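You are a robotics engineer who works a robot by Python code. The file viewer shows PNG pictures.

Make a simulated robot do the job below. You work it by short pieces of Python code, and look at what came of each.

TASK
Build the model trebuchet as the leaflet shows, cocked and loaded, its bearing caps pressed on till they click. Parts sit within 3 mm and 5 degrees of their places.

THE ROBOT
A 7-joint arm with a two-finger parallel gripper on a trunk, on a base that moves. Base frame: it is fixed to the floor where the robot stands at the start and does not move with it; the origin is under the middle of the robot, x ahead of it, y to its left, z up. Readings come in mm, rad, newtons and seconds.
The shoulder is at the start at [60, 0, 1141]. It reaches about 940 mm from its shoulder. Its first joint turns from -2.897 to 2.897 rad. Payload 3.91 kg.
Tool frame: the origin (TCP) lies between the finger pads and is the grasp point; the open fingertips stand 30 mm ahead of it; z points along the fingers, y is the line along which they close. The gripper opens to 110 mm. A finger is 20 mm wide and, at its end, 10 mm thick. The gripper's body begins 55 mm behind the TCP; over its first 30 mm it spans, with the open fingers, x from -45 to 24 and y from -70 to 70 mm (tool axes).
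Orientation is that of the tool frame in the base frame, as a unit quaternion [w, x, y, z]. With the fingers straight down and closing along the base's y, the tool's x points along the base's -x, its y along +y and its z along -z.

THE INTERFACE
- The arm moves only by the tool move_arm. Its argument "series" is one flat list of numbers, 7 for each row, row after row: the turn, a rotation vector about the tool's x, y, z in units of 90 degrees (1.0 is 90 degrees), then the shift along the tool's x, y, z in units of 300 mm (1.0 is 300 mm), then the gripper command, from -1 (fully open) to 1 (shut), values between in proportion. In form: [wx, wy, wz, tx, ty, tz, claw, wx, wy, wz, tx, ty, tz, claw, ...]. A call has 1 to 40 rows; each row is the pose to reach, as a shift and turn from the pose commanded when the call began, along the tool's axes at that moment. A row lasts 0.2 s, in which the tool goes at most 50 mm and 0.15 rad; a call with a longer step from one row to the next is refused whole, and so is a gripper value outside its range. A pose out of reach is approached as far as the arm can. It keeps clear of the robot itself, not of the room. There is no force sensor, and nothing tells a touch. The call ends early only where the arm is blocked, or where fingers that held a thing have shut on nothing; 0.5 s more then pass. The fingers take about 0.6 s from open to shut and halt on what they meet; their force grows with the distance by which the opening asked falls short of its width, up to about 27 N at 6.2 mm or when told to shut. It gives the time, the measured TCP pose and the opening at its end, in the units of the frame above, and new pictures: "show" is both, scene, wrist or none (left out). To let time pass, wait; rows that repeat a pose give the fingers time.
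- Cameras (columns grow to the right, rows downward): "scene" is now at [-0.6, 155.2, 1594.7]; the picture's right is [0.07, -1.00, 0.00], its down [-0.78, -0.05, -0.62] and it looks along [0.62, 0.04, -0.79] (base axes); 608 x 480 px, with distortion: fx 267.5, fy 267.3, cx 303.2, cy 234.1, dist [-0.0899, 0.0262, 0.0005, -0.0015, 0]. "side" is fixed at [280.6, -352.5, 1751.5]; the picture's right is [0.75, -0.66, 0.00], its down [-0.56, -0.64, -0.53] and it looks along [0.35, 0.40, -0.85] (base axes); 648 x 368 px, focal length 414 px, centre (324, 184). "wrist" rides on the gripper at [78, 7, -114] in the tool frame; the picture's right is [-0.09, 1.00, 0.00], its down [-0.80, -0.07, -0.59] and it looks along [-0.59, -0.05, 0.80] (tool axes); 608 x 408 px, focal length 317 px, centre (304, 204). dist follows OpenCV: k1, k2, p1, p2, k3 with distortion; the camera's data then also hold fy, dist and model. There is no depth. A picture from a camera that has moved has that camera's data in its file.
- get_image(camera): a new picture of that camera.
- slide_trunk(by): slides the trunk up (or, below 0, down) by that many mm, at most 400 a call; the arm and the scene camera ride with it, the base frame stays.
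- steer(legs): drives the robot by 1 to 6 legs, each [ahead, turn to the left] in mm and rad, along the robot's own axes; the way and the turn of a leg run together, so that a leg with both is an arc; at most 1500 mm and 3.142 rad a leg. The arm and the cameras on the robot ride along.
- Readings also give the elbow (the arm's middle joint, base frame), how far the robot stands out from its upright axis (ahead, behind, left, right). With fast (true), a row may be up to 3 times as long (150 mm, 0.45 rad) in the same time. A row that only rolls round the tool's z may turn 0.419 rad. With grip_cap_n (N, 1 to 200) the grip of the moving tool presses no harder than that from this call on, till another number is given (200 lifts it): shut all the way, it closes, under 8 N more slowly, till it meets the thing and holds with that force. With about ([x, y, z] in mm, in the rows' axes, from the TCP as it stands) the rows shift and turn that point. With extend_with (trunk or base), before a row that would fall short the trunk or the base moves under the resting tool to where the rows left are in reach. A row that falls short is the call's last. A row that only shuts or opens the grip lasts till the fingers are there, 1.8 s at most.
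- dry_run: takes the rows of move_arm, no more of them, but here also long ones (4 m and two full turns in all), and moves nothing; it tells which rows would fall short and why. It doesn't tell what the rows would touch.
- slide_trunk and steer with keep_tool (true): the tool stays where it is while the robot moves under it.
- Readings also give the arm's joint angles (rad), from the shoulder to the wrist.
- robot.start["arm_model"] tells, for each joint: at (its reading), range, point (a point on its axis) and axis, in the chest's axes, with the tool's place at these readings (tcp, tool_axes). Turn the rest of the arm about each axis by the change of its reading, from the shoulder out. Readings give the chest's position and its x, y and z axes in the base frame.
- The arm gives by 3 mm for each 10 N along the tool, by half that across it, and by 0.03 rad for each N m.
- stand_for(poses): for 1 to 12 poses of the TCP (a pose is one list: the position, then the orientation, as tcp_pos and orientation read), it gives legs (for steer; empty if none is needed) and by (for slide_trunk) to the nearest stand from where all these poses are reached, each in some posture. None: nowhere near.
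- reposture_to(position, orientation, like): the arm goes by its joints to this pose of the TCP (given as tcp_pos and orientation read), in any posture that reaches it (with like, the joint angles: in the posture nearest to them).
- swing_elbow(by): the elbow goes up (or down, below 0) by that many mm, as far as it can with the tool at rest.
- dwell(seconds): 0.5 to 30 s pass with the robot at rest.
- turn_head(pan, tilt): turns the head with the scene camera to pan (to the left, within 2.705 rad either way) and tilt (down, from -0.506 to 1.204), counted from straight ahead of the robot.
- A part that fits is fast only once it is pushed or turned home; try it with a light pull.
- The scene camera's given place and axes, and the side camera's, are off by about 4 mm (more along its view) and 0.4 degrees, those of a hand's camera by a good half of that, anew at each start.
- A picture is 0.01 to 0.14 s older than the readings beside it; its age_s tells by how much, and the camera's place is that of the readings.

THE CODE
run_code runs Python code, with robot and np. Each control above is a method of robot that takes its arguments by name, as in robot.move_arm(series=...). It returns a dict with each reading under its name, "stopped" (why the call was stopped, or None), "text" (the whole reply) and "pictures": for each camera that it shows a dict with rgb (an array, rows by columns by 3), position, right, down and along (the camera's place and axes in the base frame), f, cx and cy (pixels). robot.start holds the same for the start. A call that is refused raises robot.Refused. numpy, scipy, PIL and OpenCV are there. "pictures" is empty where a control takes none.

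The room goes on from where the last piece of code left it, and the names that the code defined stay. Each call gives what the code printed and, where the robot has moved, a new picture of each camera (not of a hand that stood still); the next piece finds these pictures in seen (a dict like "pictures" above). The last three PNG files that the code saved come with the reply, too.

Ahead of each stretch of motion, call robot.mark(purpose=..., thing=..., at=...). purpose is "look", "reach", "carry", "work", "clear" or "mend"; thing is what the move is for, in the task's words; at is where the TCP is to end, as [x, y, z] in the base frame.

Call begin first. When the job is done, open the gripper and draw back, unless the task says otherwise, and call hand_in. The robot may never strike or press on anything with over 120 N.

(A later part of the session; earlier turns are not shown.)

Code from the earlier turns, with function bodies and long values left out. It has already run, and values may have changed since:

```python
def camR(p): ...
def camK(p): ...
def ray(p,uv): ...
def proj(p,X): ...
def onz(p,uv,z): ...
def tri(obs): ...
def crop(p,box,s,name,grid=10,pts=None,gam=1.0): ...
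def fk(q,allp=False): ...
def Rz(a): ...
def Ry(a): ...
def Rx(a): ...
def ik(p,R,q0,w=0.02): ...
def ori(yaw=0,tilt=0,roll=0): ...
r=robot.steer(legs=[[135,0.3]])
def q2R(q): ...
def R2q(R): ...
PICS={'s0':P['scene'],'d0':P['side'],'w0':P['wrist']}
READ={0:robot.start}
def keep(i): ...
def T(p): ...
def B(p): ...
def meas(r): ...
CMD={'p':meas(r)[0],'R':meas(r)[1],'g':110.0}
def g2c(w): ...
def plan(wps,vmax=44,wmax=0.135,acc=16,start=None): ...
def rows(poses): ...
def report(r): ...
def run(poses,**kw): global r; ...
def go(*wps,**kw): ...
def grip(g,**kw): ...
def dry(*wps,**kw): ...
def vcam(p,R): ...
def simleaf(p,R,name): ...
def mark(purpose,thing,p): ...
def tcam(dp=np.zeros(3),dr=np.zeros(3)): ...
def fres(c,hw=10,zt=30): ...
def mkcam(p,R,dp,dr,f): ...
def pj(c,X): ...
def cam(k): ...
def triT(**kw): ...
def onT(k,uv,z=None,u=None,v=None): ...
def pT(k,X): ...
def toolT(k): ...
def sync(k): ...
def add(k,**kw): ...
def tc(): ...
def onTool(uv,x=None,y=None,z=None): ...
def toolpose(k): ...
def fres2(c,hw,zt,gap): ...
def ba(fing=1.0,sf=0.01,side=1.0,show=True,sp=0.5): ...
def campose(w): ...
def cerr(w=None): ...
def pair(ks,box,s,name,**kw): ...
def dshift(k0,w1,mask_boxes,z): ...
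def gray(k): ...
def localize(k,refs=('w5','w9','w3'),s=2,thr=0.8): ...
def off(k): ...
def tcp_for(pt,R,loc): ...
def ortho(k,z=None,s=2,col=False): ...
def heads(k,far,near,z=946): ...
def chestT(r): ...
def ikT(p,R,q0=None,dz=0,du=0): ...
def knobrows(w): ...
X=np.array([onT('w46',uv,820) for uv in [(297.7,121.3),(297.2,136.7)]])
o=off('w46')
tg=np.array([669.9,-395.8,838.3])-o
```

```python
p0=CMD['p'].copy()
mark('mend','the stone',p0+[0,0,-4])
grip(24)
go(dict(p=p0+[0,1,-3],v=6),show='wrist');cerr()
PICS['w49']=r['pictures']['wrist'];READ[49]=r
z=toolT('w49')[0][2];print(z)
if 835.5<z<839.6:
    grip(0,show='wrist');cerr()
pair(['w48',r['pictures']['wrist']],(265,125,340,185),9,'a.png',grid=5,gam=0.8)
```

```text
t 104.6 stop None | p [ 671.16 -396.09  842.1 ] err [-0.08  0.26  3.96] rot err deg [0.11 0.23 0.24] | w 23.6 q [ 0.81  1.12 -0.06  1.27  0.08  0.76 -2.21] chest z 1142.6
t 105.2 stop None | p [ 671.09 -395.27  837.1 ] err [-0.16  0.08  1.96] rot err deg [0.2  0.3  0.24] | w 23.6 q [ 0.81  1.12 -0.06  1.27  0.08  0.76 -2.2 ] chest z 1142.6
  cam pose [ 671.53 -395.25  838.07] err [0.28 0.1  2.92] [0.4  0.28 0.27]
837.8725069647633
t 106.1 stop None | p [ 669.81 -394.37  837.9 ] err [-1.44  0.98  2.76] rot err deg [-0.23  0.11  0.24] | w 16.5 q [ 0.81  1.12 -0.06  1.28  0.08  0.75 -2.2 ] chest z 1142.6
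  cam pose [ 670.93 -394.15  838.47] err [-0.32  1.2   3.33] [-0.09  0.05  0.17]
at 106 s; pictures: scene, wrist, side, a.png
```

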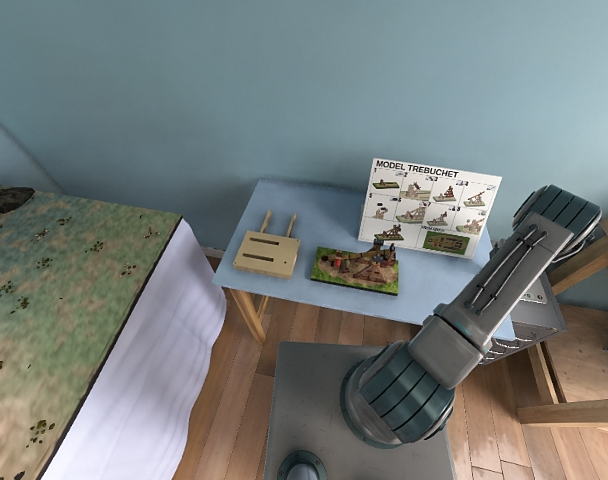

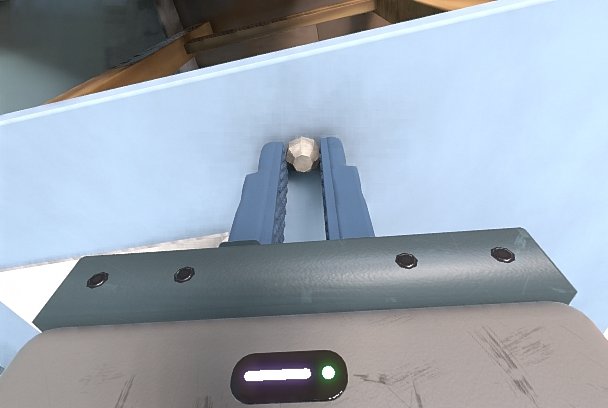

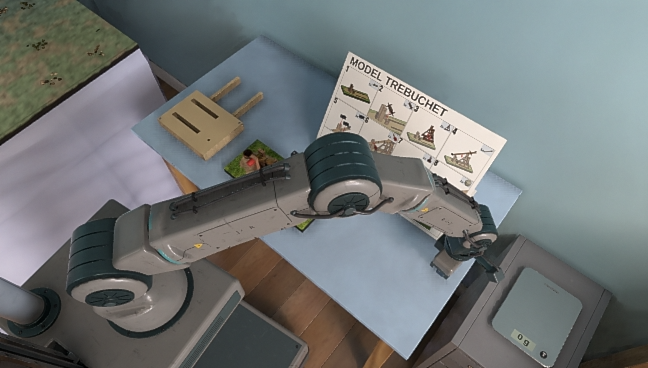

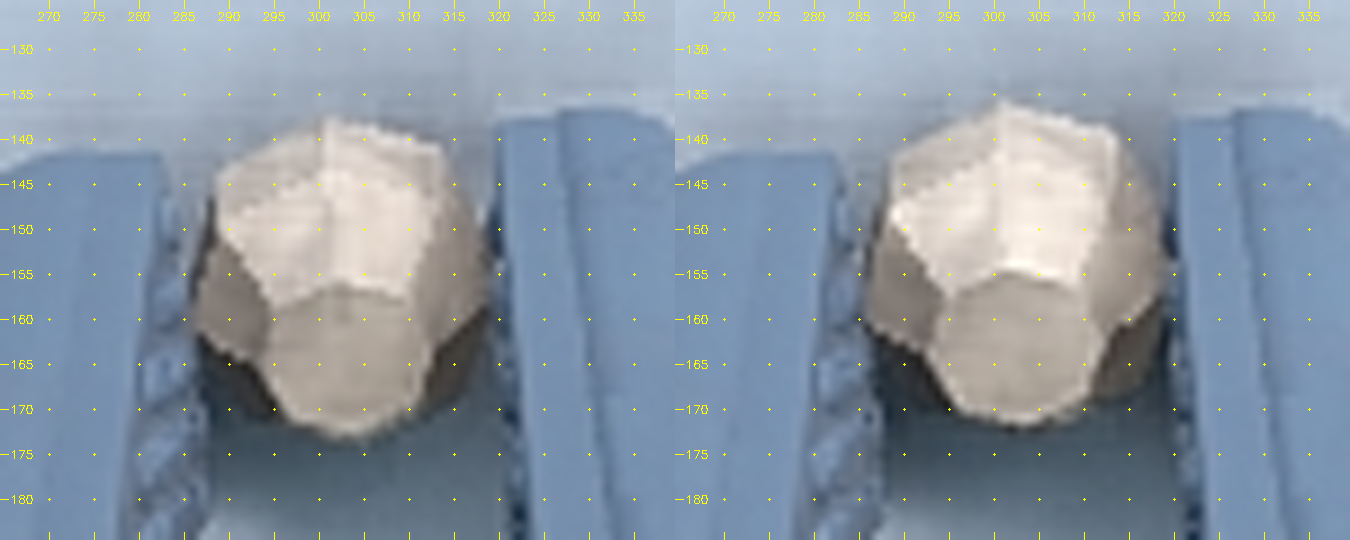

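```python
keep(50)
ST=onTool((302.7,163.1),z=21.3)+[0,0,8.3];print(ST)
p0=CMD['p'].copy()
wps=[dict(p=p0+[0,0,15],v=16,r=5),dict(p=(660,-290,990),r=(60,70)),dict(p=(635,-60,1038),R=ori(88),r=60),dict(p=(596,165,1038),R=ori(89.7),r=(80,50)),dict(p=(592.5,179,945),r=20),dict(p=(592.5,179,908),v=18)]
for p,R,g in plan(wps): print(p)
dry(*wps)
mark('carry','the stone',(592.7,179,884))
go(*wps)
```

```text
[ 2.06  0.29 29.6 ]
[ 671.24 -395.33  845.9 ]
[ 670.01 -383.76  865.53]
[ 667.61 -361.31  895.33]
[ 664.93 -336.15  928.73]
[ 662.07 -309.44  960.81]
[ 658.43 -275.68  985.16]
[ 654.24 -237.01 1000.53]
[ 649.82 -196.34 1009.55]
[ 645.39 -155.55 1018.06]
[ 640.95 -114.75 1026.56]
[ 635.93  -73.71 1033.34]
[ 629.95  -32.42 1037.13]
[ 623.06    8.9  1038.  ]
[ 615.9    50.19 1038.  ]
[ 608.74   91.47 1037.94]
[ 601.61  132.27 1032.38]
[ 595.56  165.63 1009.38]
[593.41 175.35 969.26]
[592.57 178.71 937.41]
[592.5  179.   918.11]
[592.5 179.  908. ]
21 rows
every row is in reach
t 110.6 stop None | p [591.81 179.56 908.8 ] err [-0.69  0.56  0.8 ] rot err deg [ 0.03  0.32 -0.06] | w 16.4 q [-0.24  0.65  0.03  2.08 -0.03  0.41 -1.13] chest z 1140.6
at 111 s; pictures: scene, wrist, side
```

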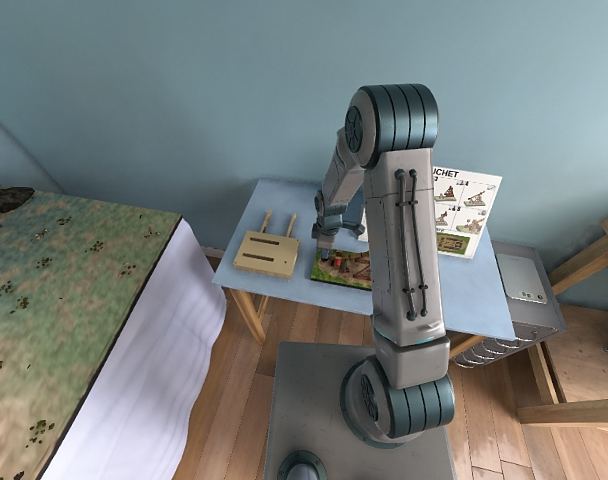

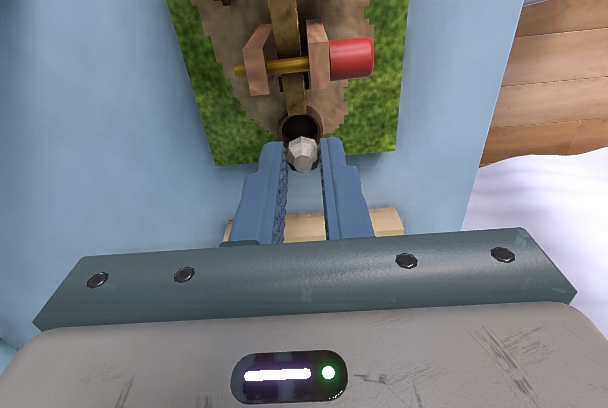

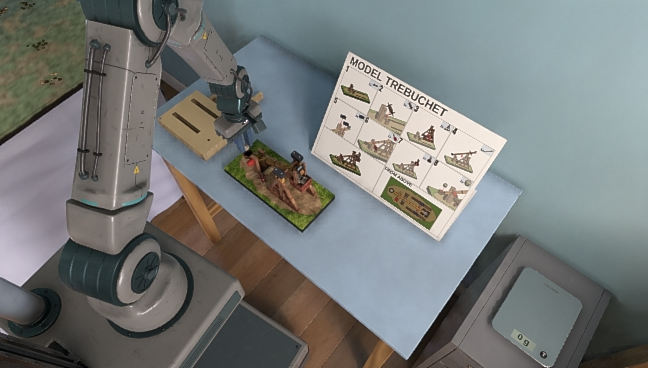

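```python
keep(51);cerr(PICS['w51']);p,R=localize('w51',refs=('w5','w31','w6'),thr=0.7)
crop(PICS['w51'],(265,90,340,180),13,'a.png',grid=5,gam=0.45)
crop(PICS['w51'],(220,0,385,110),7,'b.png',gam=0.7)
```

```text
cam pose [592.54 178.97 909.66] err [ 0.04 -0.03  1.66] [ 0.23  0.45 -0.06]
loc w51 268 pts; shift [ 0.05 -1.35  0.89] [0.01 0.   0.07] med res px 0.17 -> [592.45 177.74 910.38]
at 111 s; pictures: a.png, b.png
```

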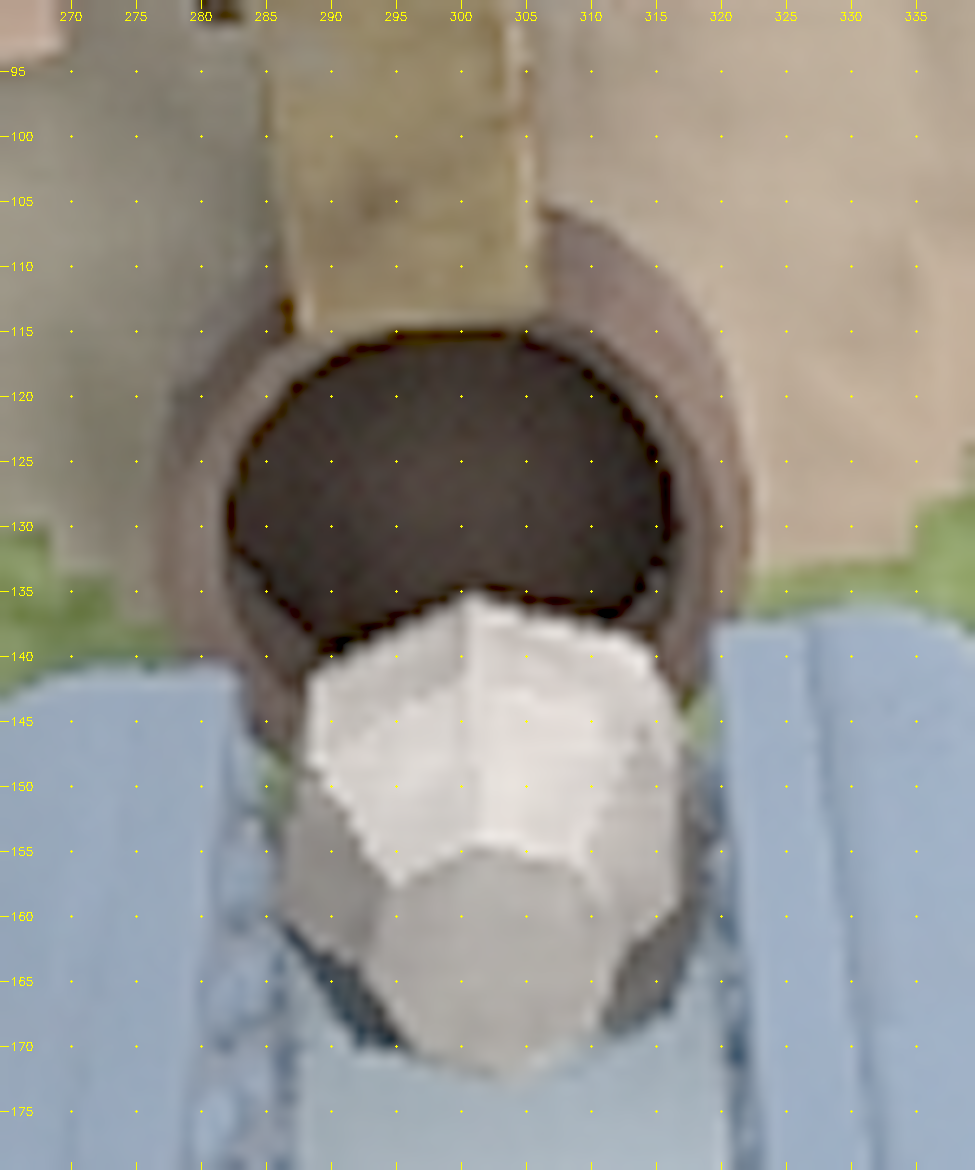

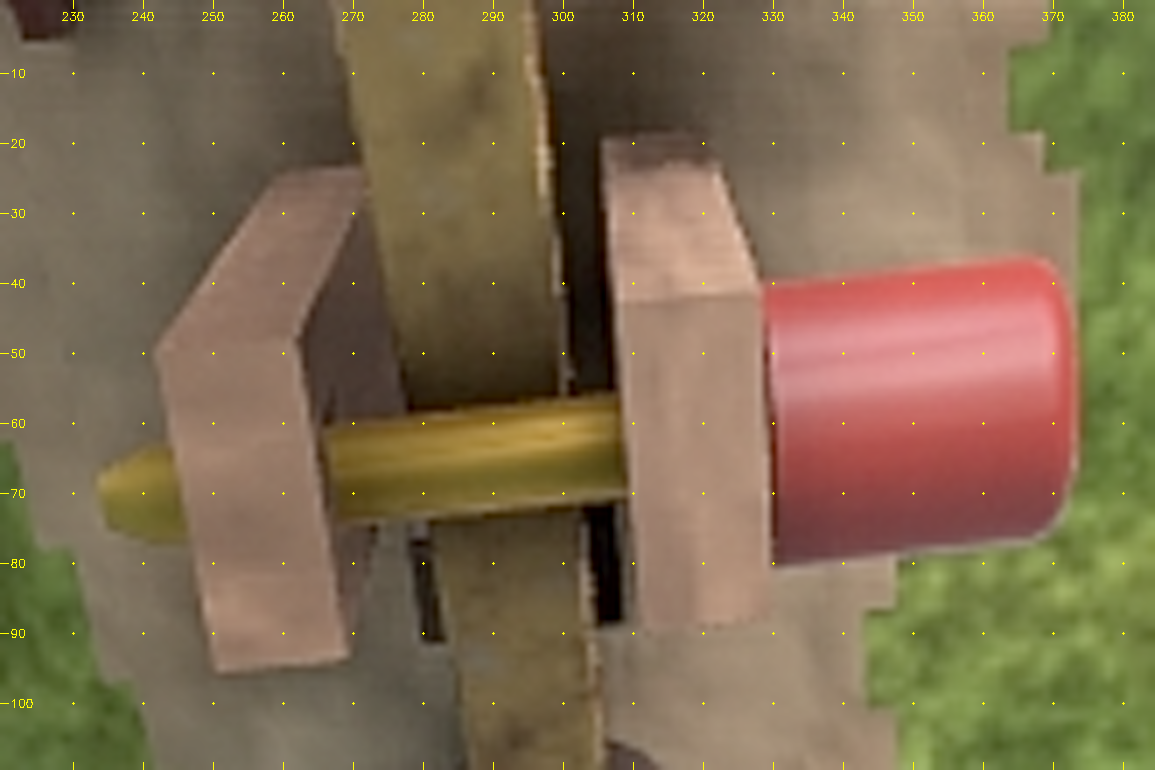

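```python
c=onT('w51',(299.6,130.7),852.7);s=p+R@ST;print(c,s,onT('w51',(281.8,131.5),852.7),onT('w51',(317.3,129.5),852.7))
d=c-s;assert np.abs(d[:2]).max()<3
p0=CMD['p'].copy();dz=884.0-p[2]
go(dict(p=p0+[d[0],d[1],-10],r=4,v=10),dict(p=p0+[d[0],d[1],dz],v=7),show='wrist');cerr()
PICS['w52']=r['pictures']['wrist'];READ[52]=r;p,R=localize('w52',refs=('w5','w31','w6'),thr=0.7);print(p+R@ST)
crop(PICS['w52'],(265,105,340,190),13,'a.png',grid=5,gam=0.45)
```

```text
[593.52 174.99 852.7 ] [591.94 175.77 880.78] [603.73 174.45 852.7 ] [583.37 175.28 852.7 ]
t 111.8 stop None | p [595.74 178.76 883.7 ] err [1.65 0.54 2.08] rot err deg [ 0.1   0.24 -0.13] | w 16.4 q [-0.24  0.71  0.02  2.07 -0.04  0.36 -1.13] chest z 1140.6
  cam pose [592.47 178.52 883.94] err [-1.62  0.3   2.32] [ 0.13  0.38 -0.09]
loc w52 245 pts; shift [ 1.31 -1.43  0.95] [0.04 0.03 0.1 ] med res px 0.19 -> [594.43 177.14 884.84]
[593.94 175.16 855.23]
at 112 s; pictures: scene, wrist, side, a.png
```

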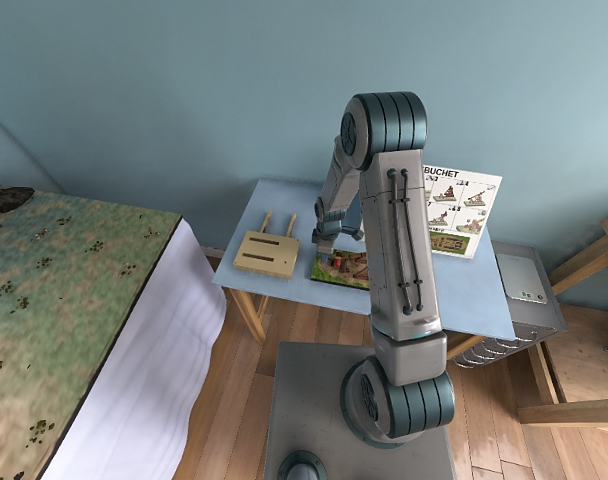

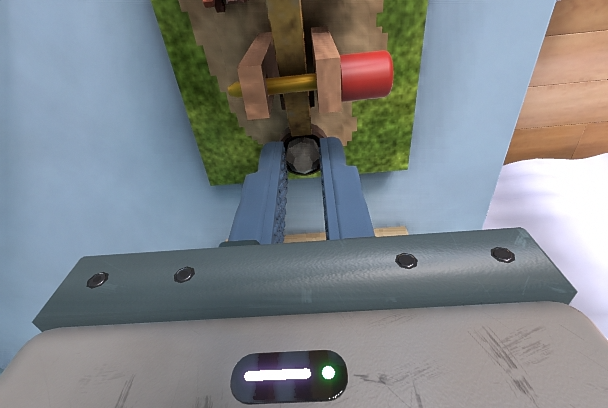

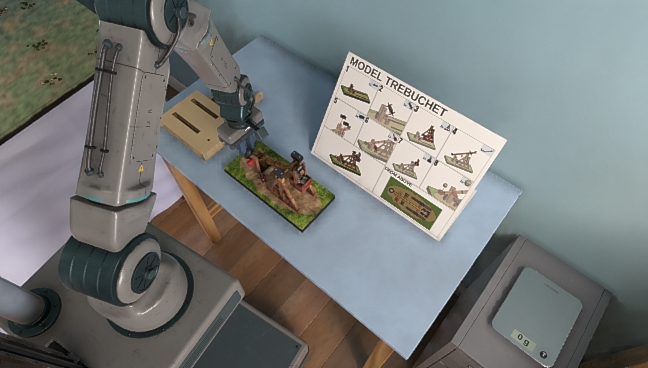

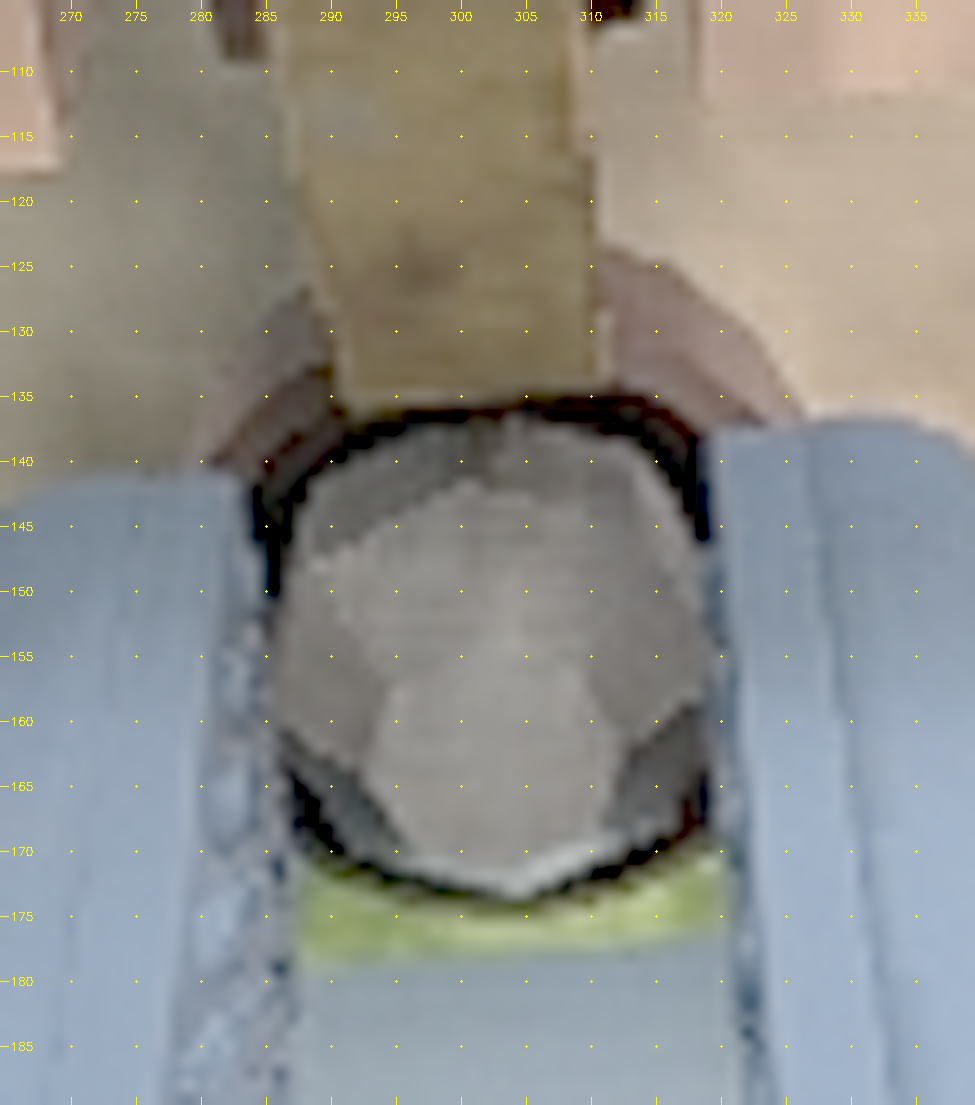

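```python
p0=CMD['p'].copy()
mark('clear','the stone',(470,150,1060))
grip(25,show='wrist')
PICS['w53']=r['pictures']['wrist'];READ[53]=r
go(dict(p=p0+[0,0,22],v=18),dict(p=p0+[0,0,110],g=45,r=(50,50)),dict(p=(470,150,1060),g=110))
pair(['w52','w53'],(270,115,335,190),10,'a.png',grid=5,gam=0.45)
```

```text
t 112.3 stop None | p [595.62 178.67 883.6 ] err [1.54 0.46 1.98] rot err deg [ 0.1   0.24 -0.13] | w 25.4 q [-0.24  0.71  0.02  2.07 -0.04  0.36 -1.13] chest z 1140.6
t 114.5 stop None | p [ 469.63  150.02 1060.6 ] err [-0.37  0.02  0.6 ] rot err deg [-0.32  0.03 -0.06] | w 110.1 q [-0.25  0.07  0.09  2.4  -0.02  0.67 -1.06] chest z 1140.6
at 115 s; pictures: scene, wrist, side, a.png
```

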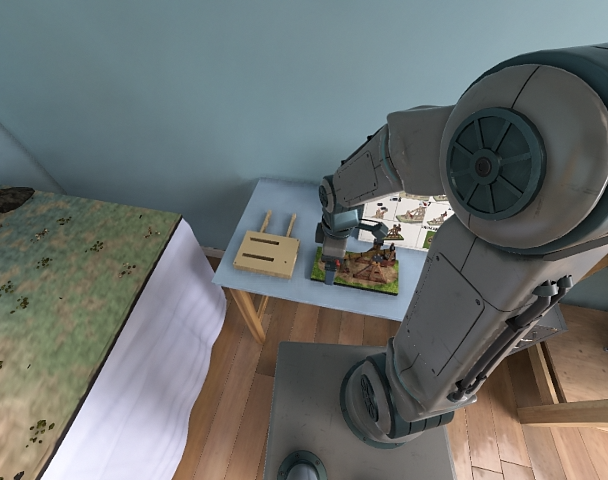

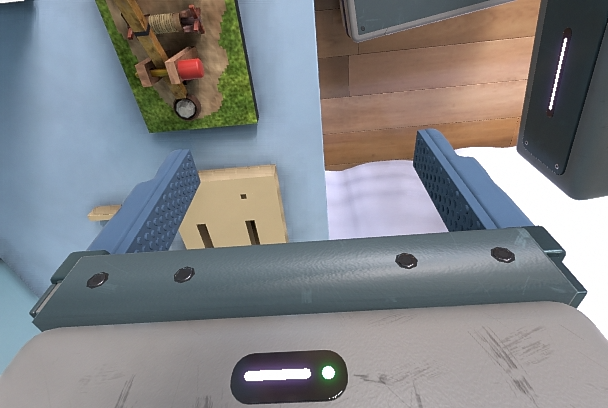

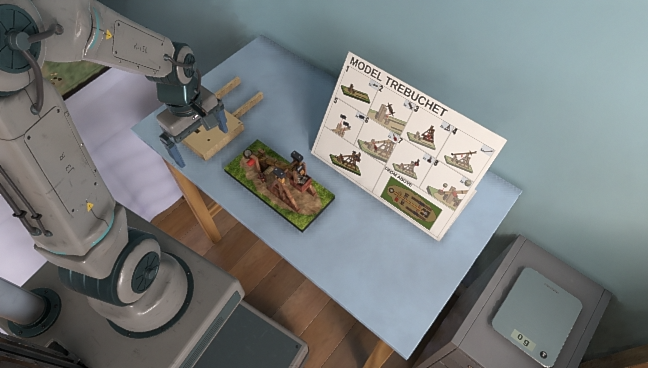

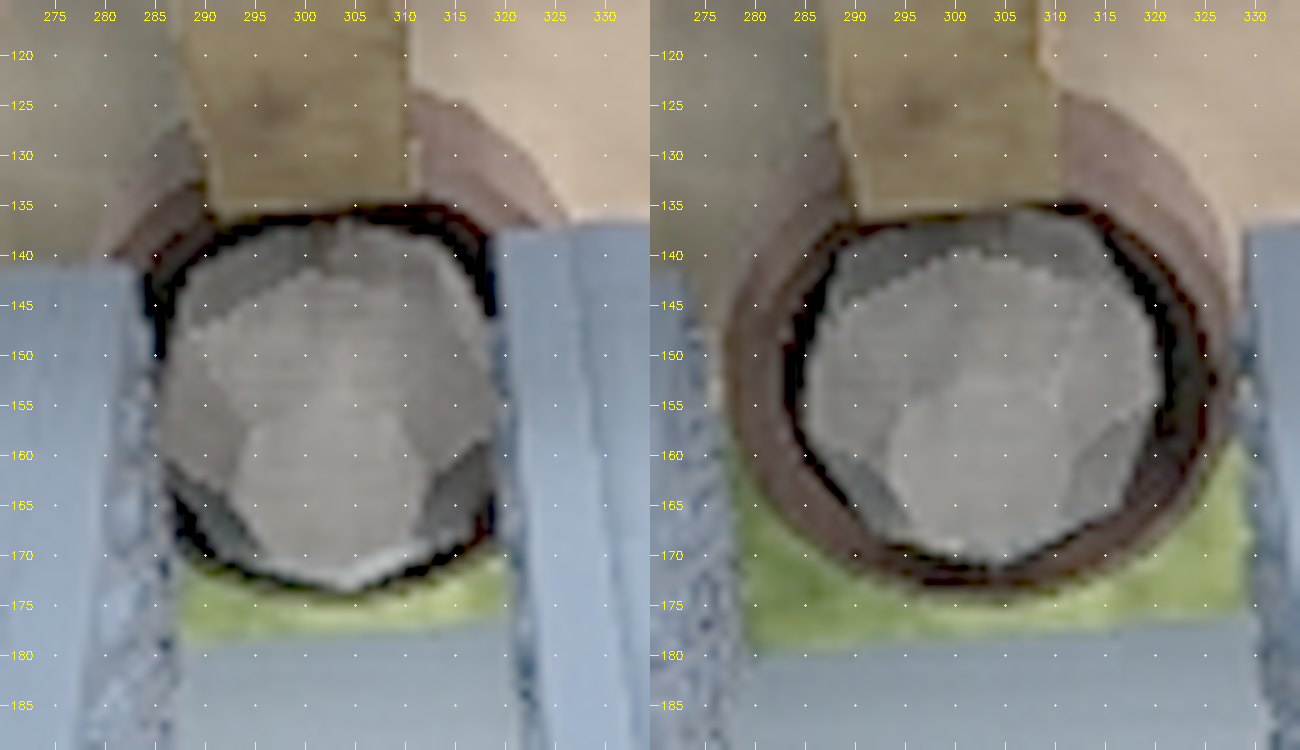

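```python
keep(54);p,R=localize('w54',refs=('w5','w31','w1'),thr=0.6)
crop(PICS['w54'],(95,0,265,140),7,'a.png',gam=0.65)
crop(PICS['d54'],(220,130,340,240),9,'b.png',gam=0.7)
crop(PICS['s54'],(305,225,410,300),10,'c.png',gam=0.7)
print('stone',triT(w54=(185.5,107.7),w53=(302.5,152)))
```

```text
loc w54 475 pts; shift [-0.63 -1.02  1.03] [-0.04  0.06  0.04] med res px 0.15 -> [ 469.59  149.98 1061.6 ]
stone (array([592.36, 174.07, 855.58]), [[-0.0, 0.1], [0.1, -0.2]])
at 115 s; pictures: a.png, b.png, c.png
```

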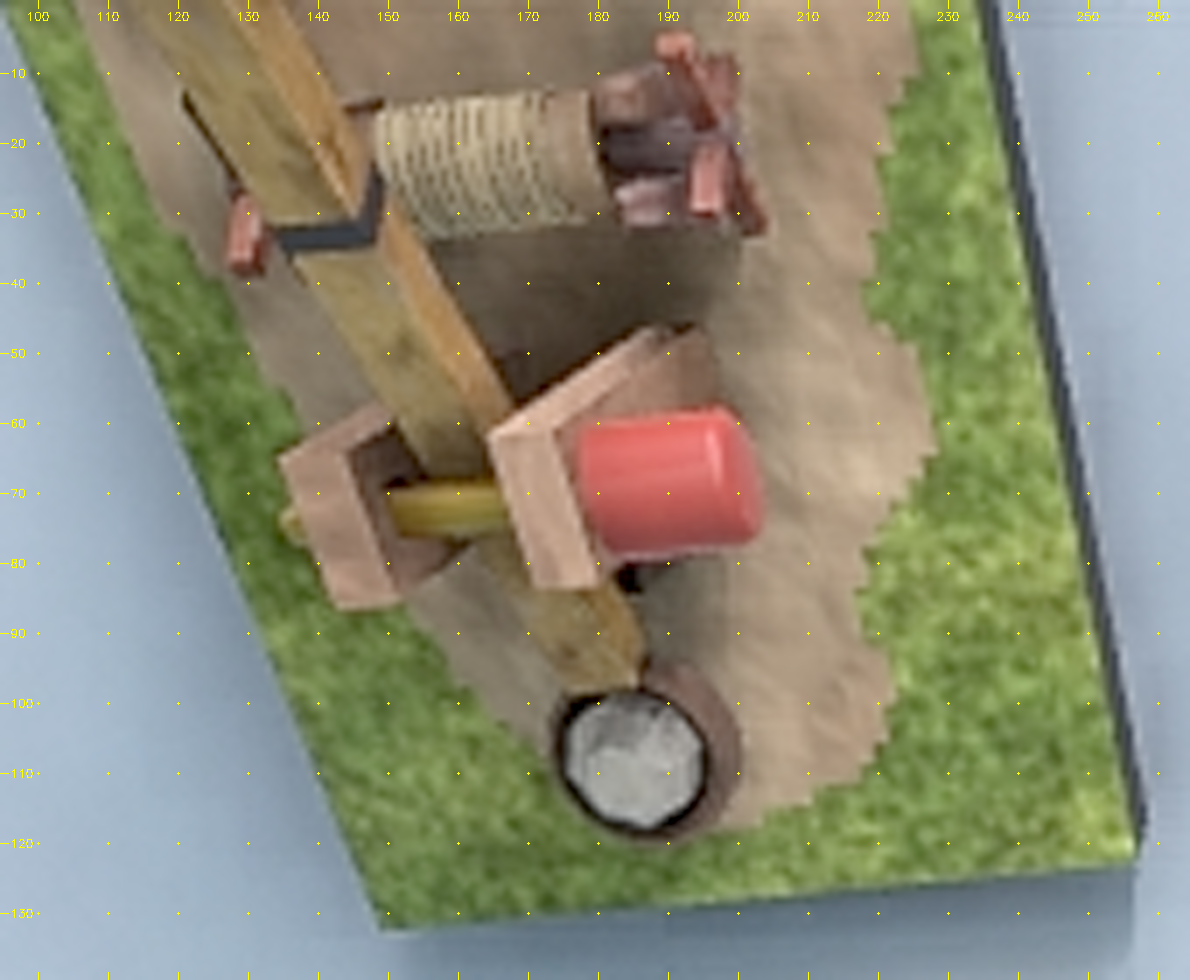

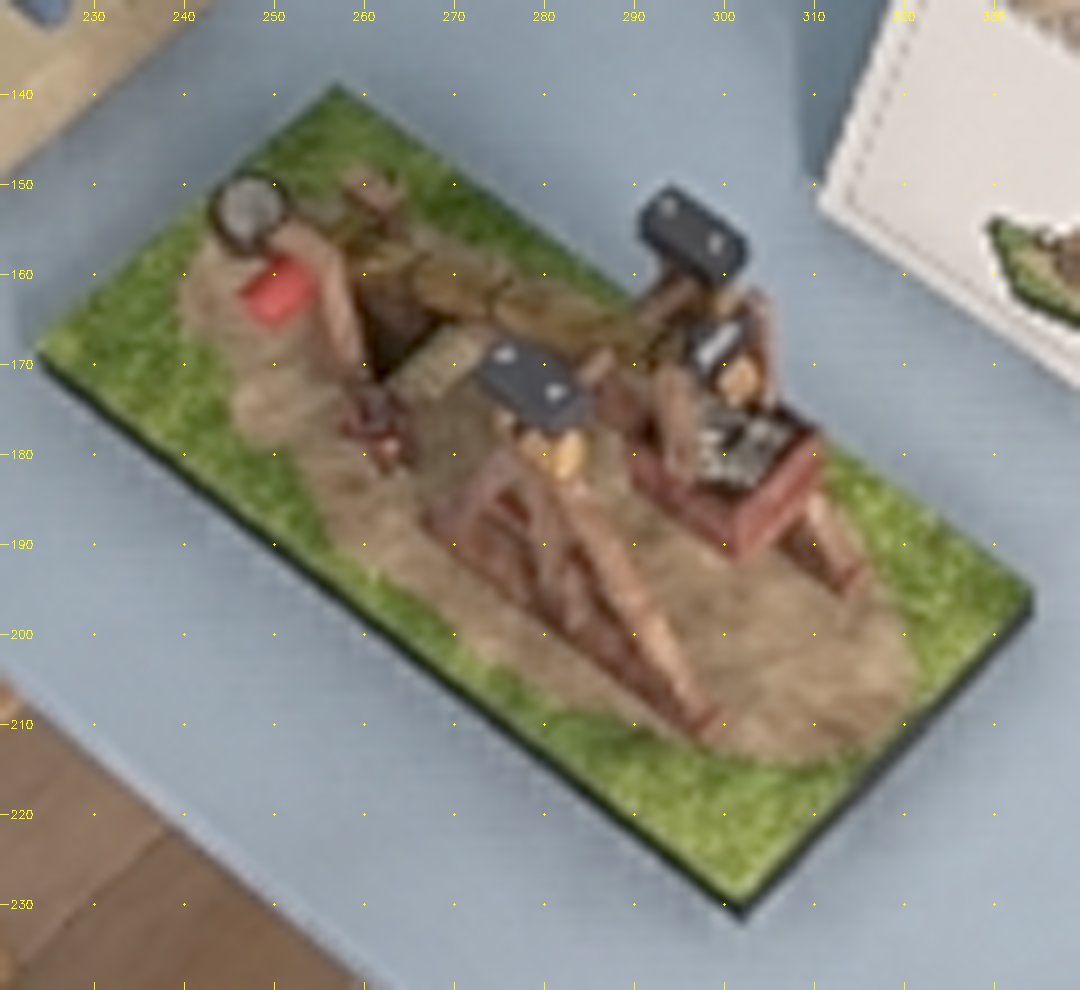

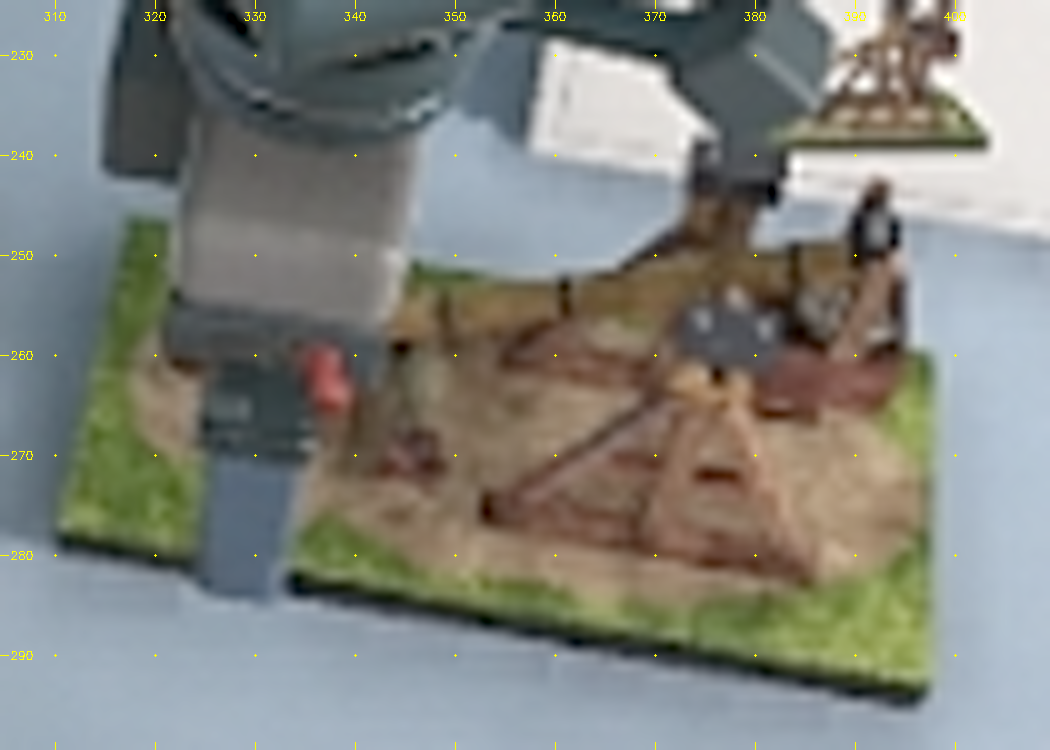

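Request:
hand_in()

```text
Handed in.
```

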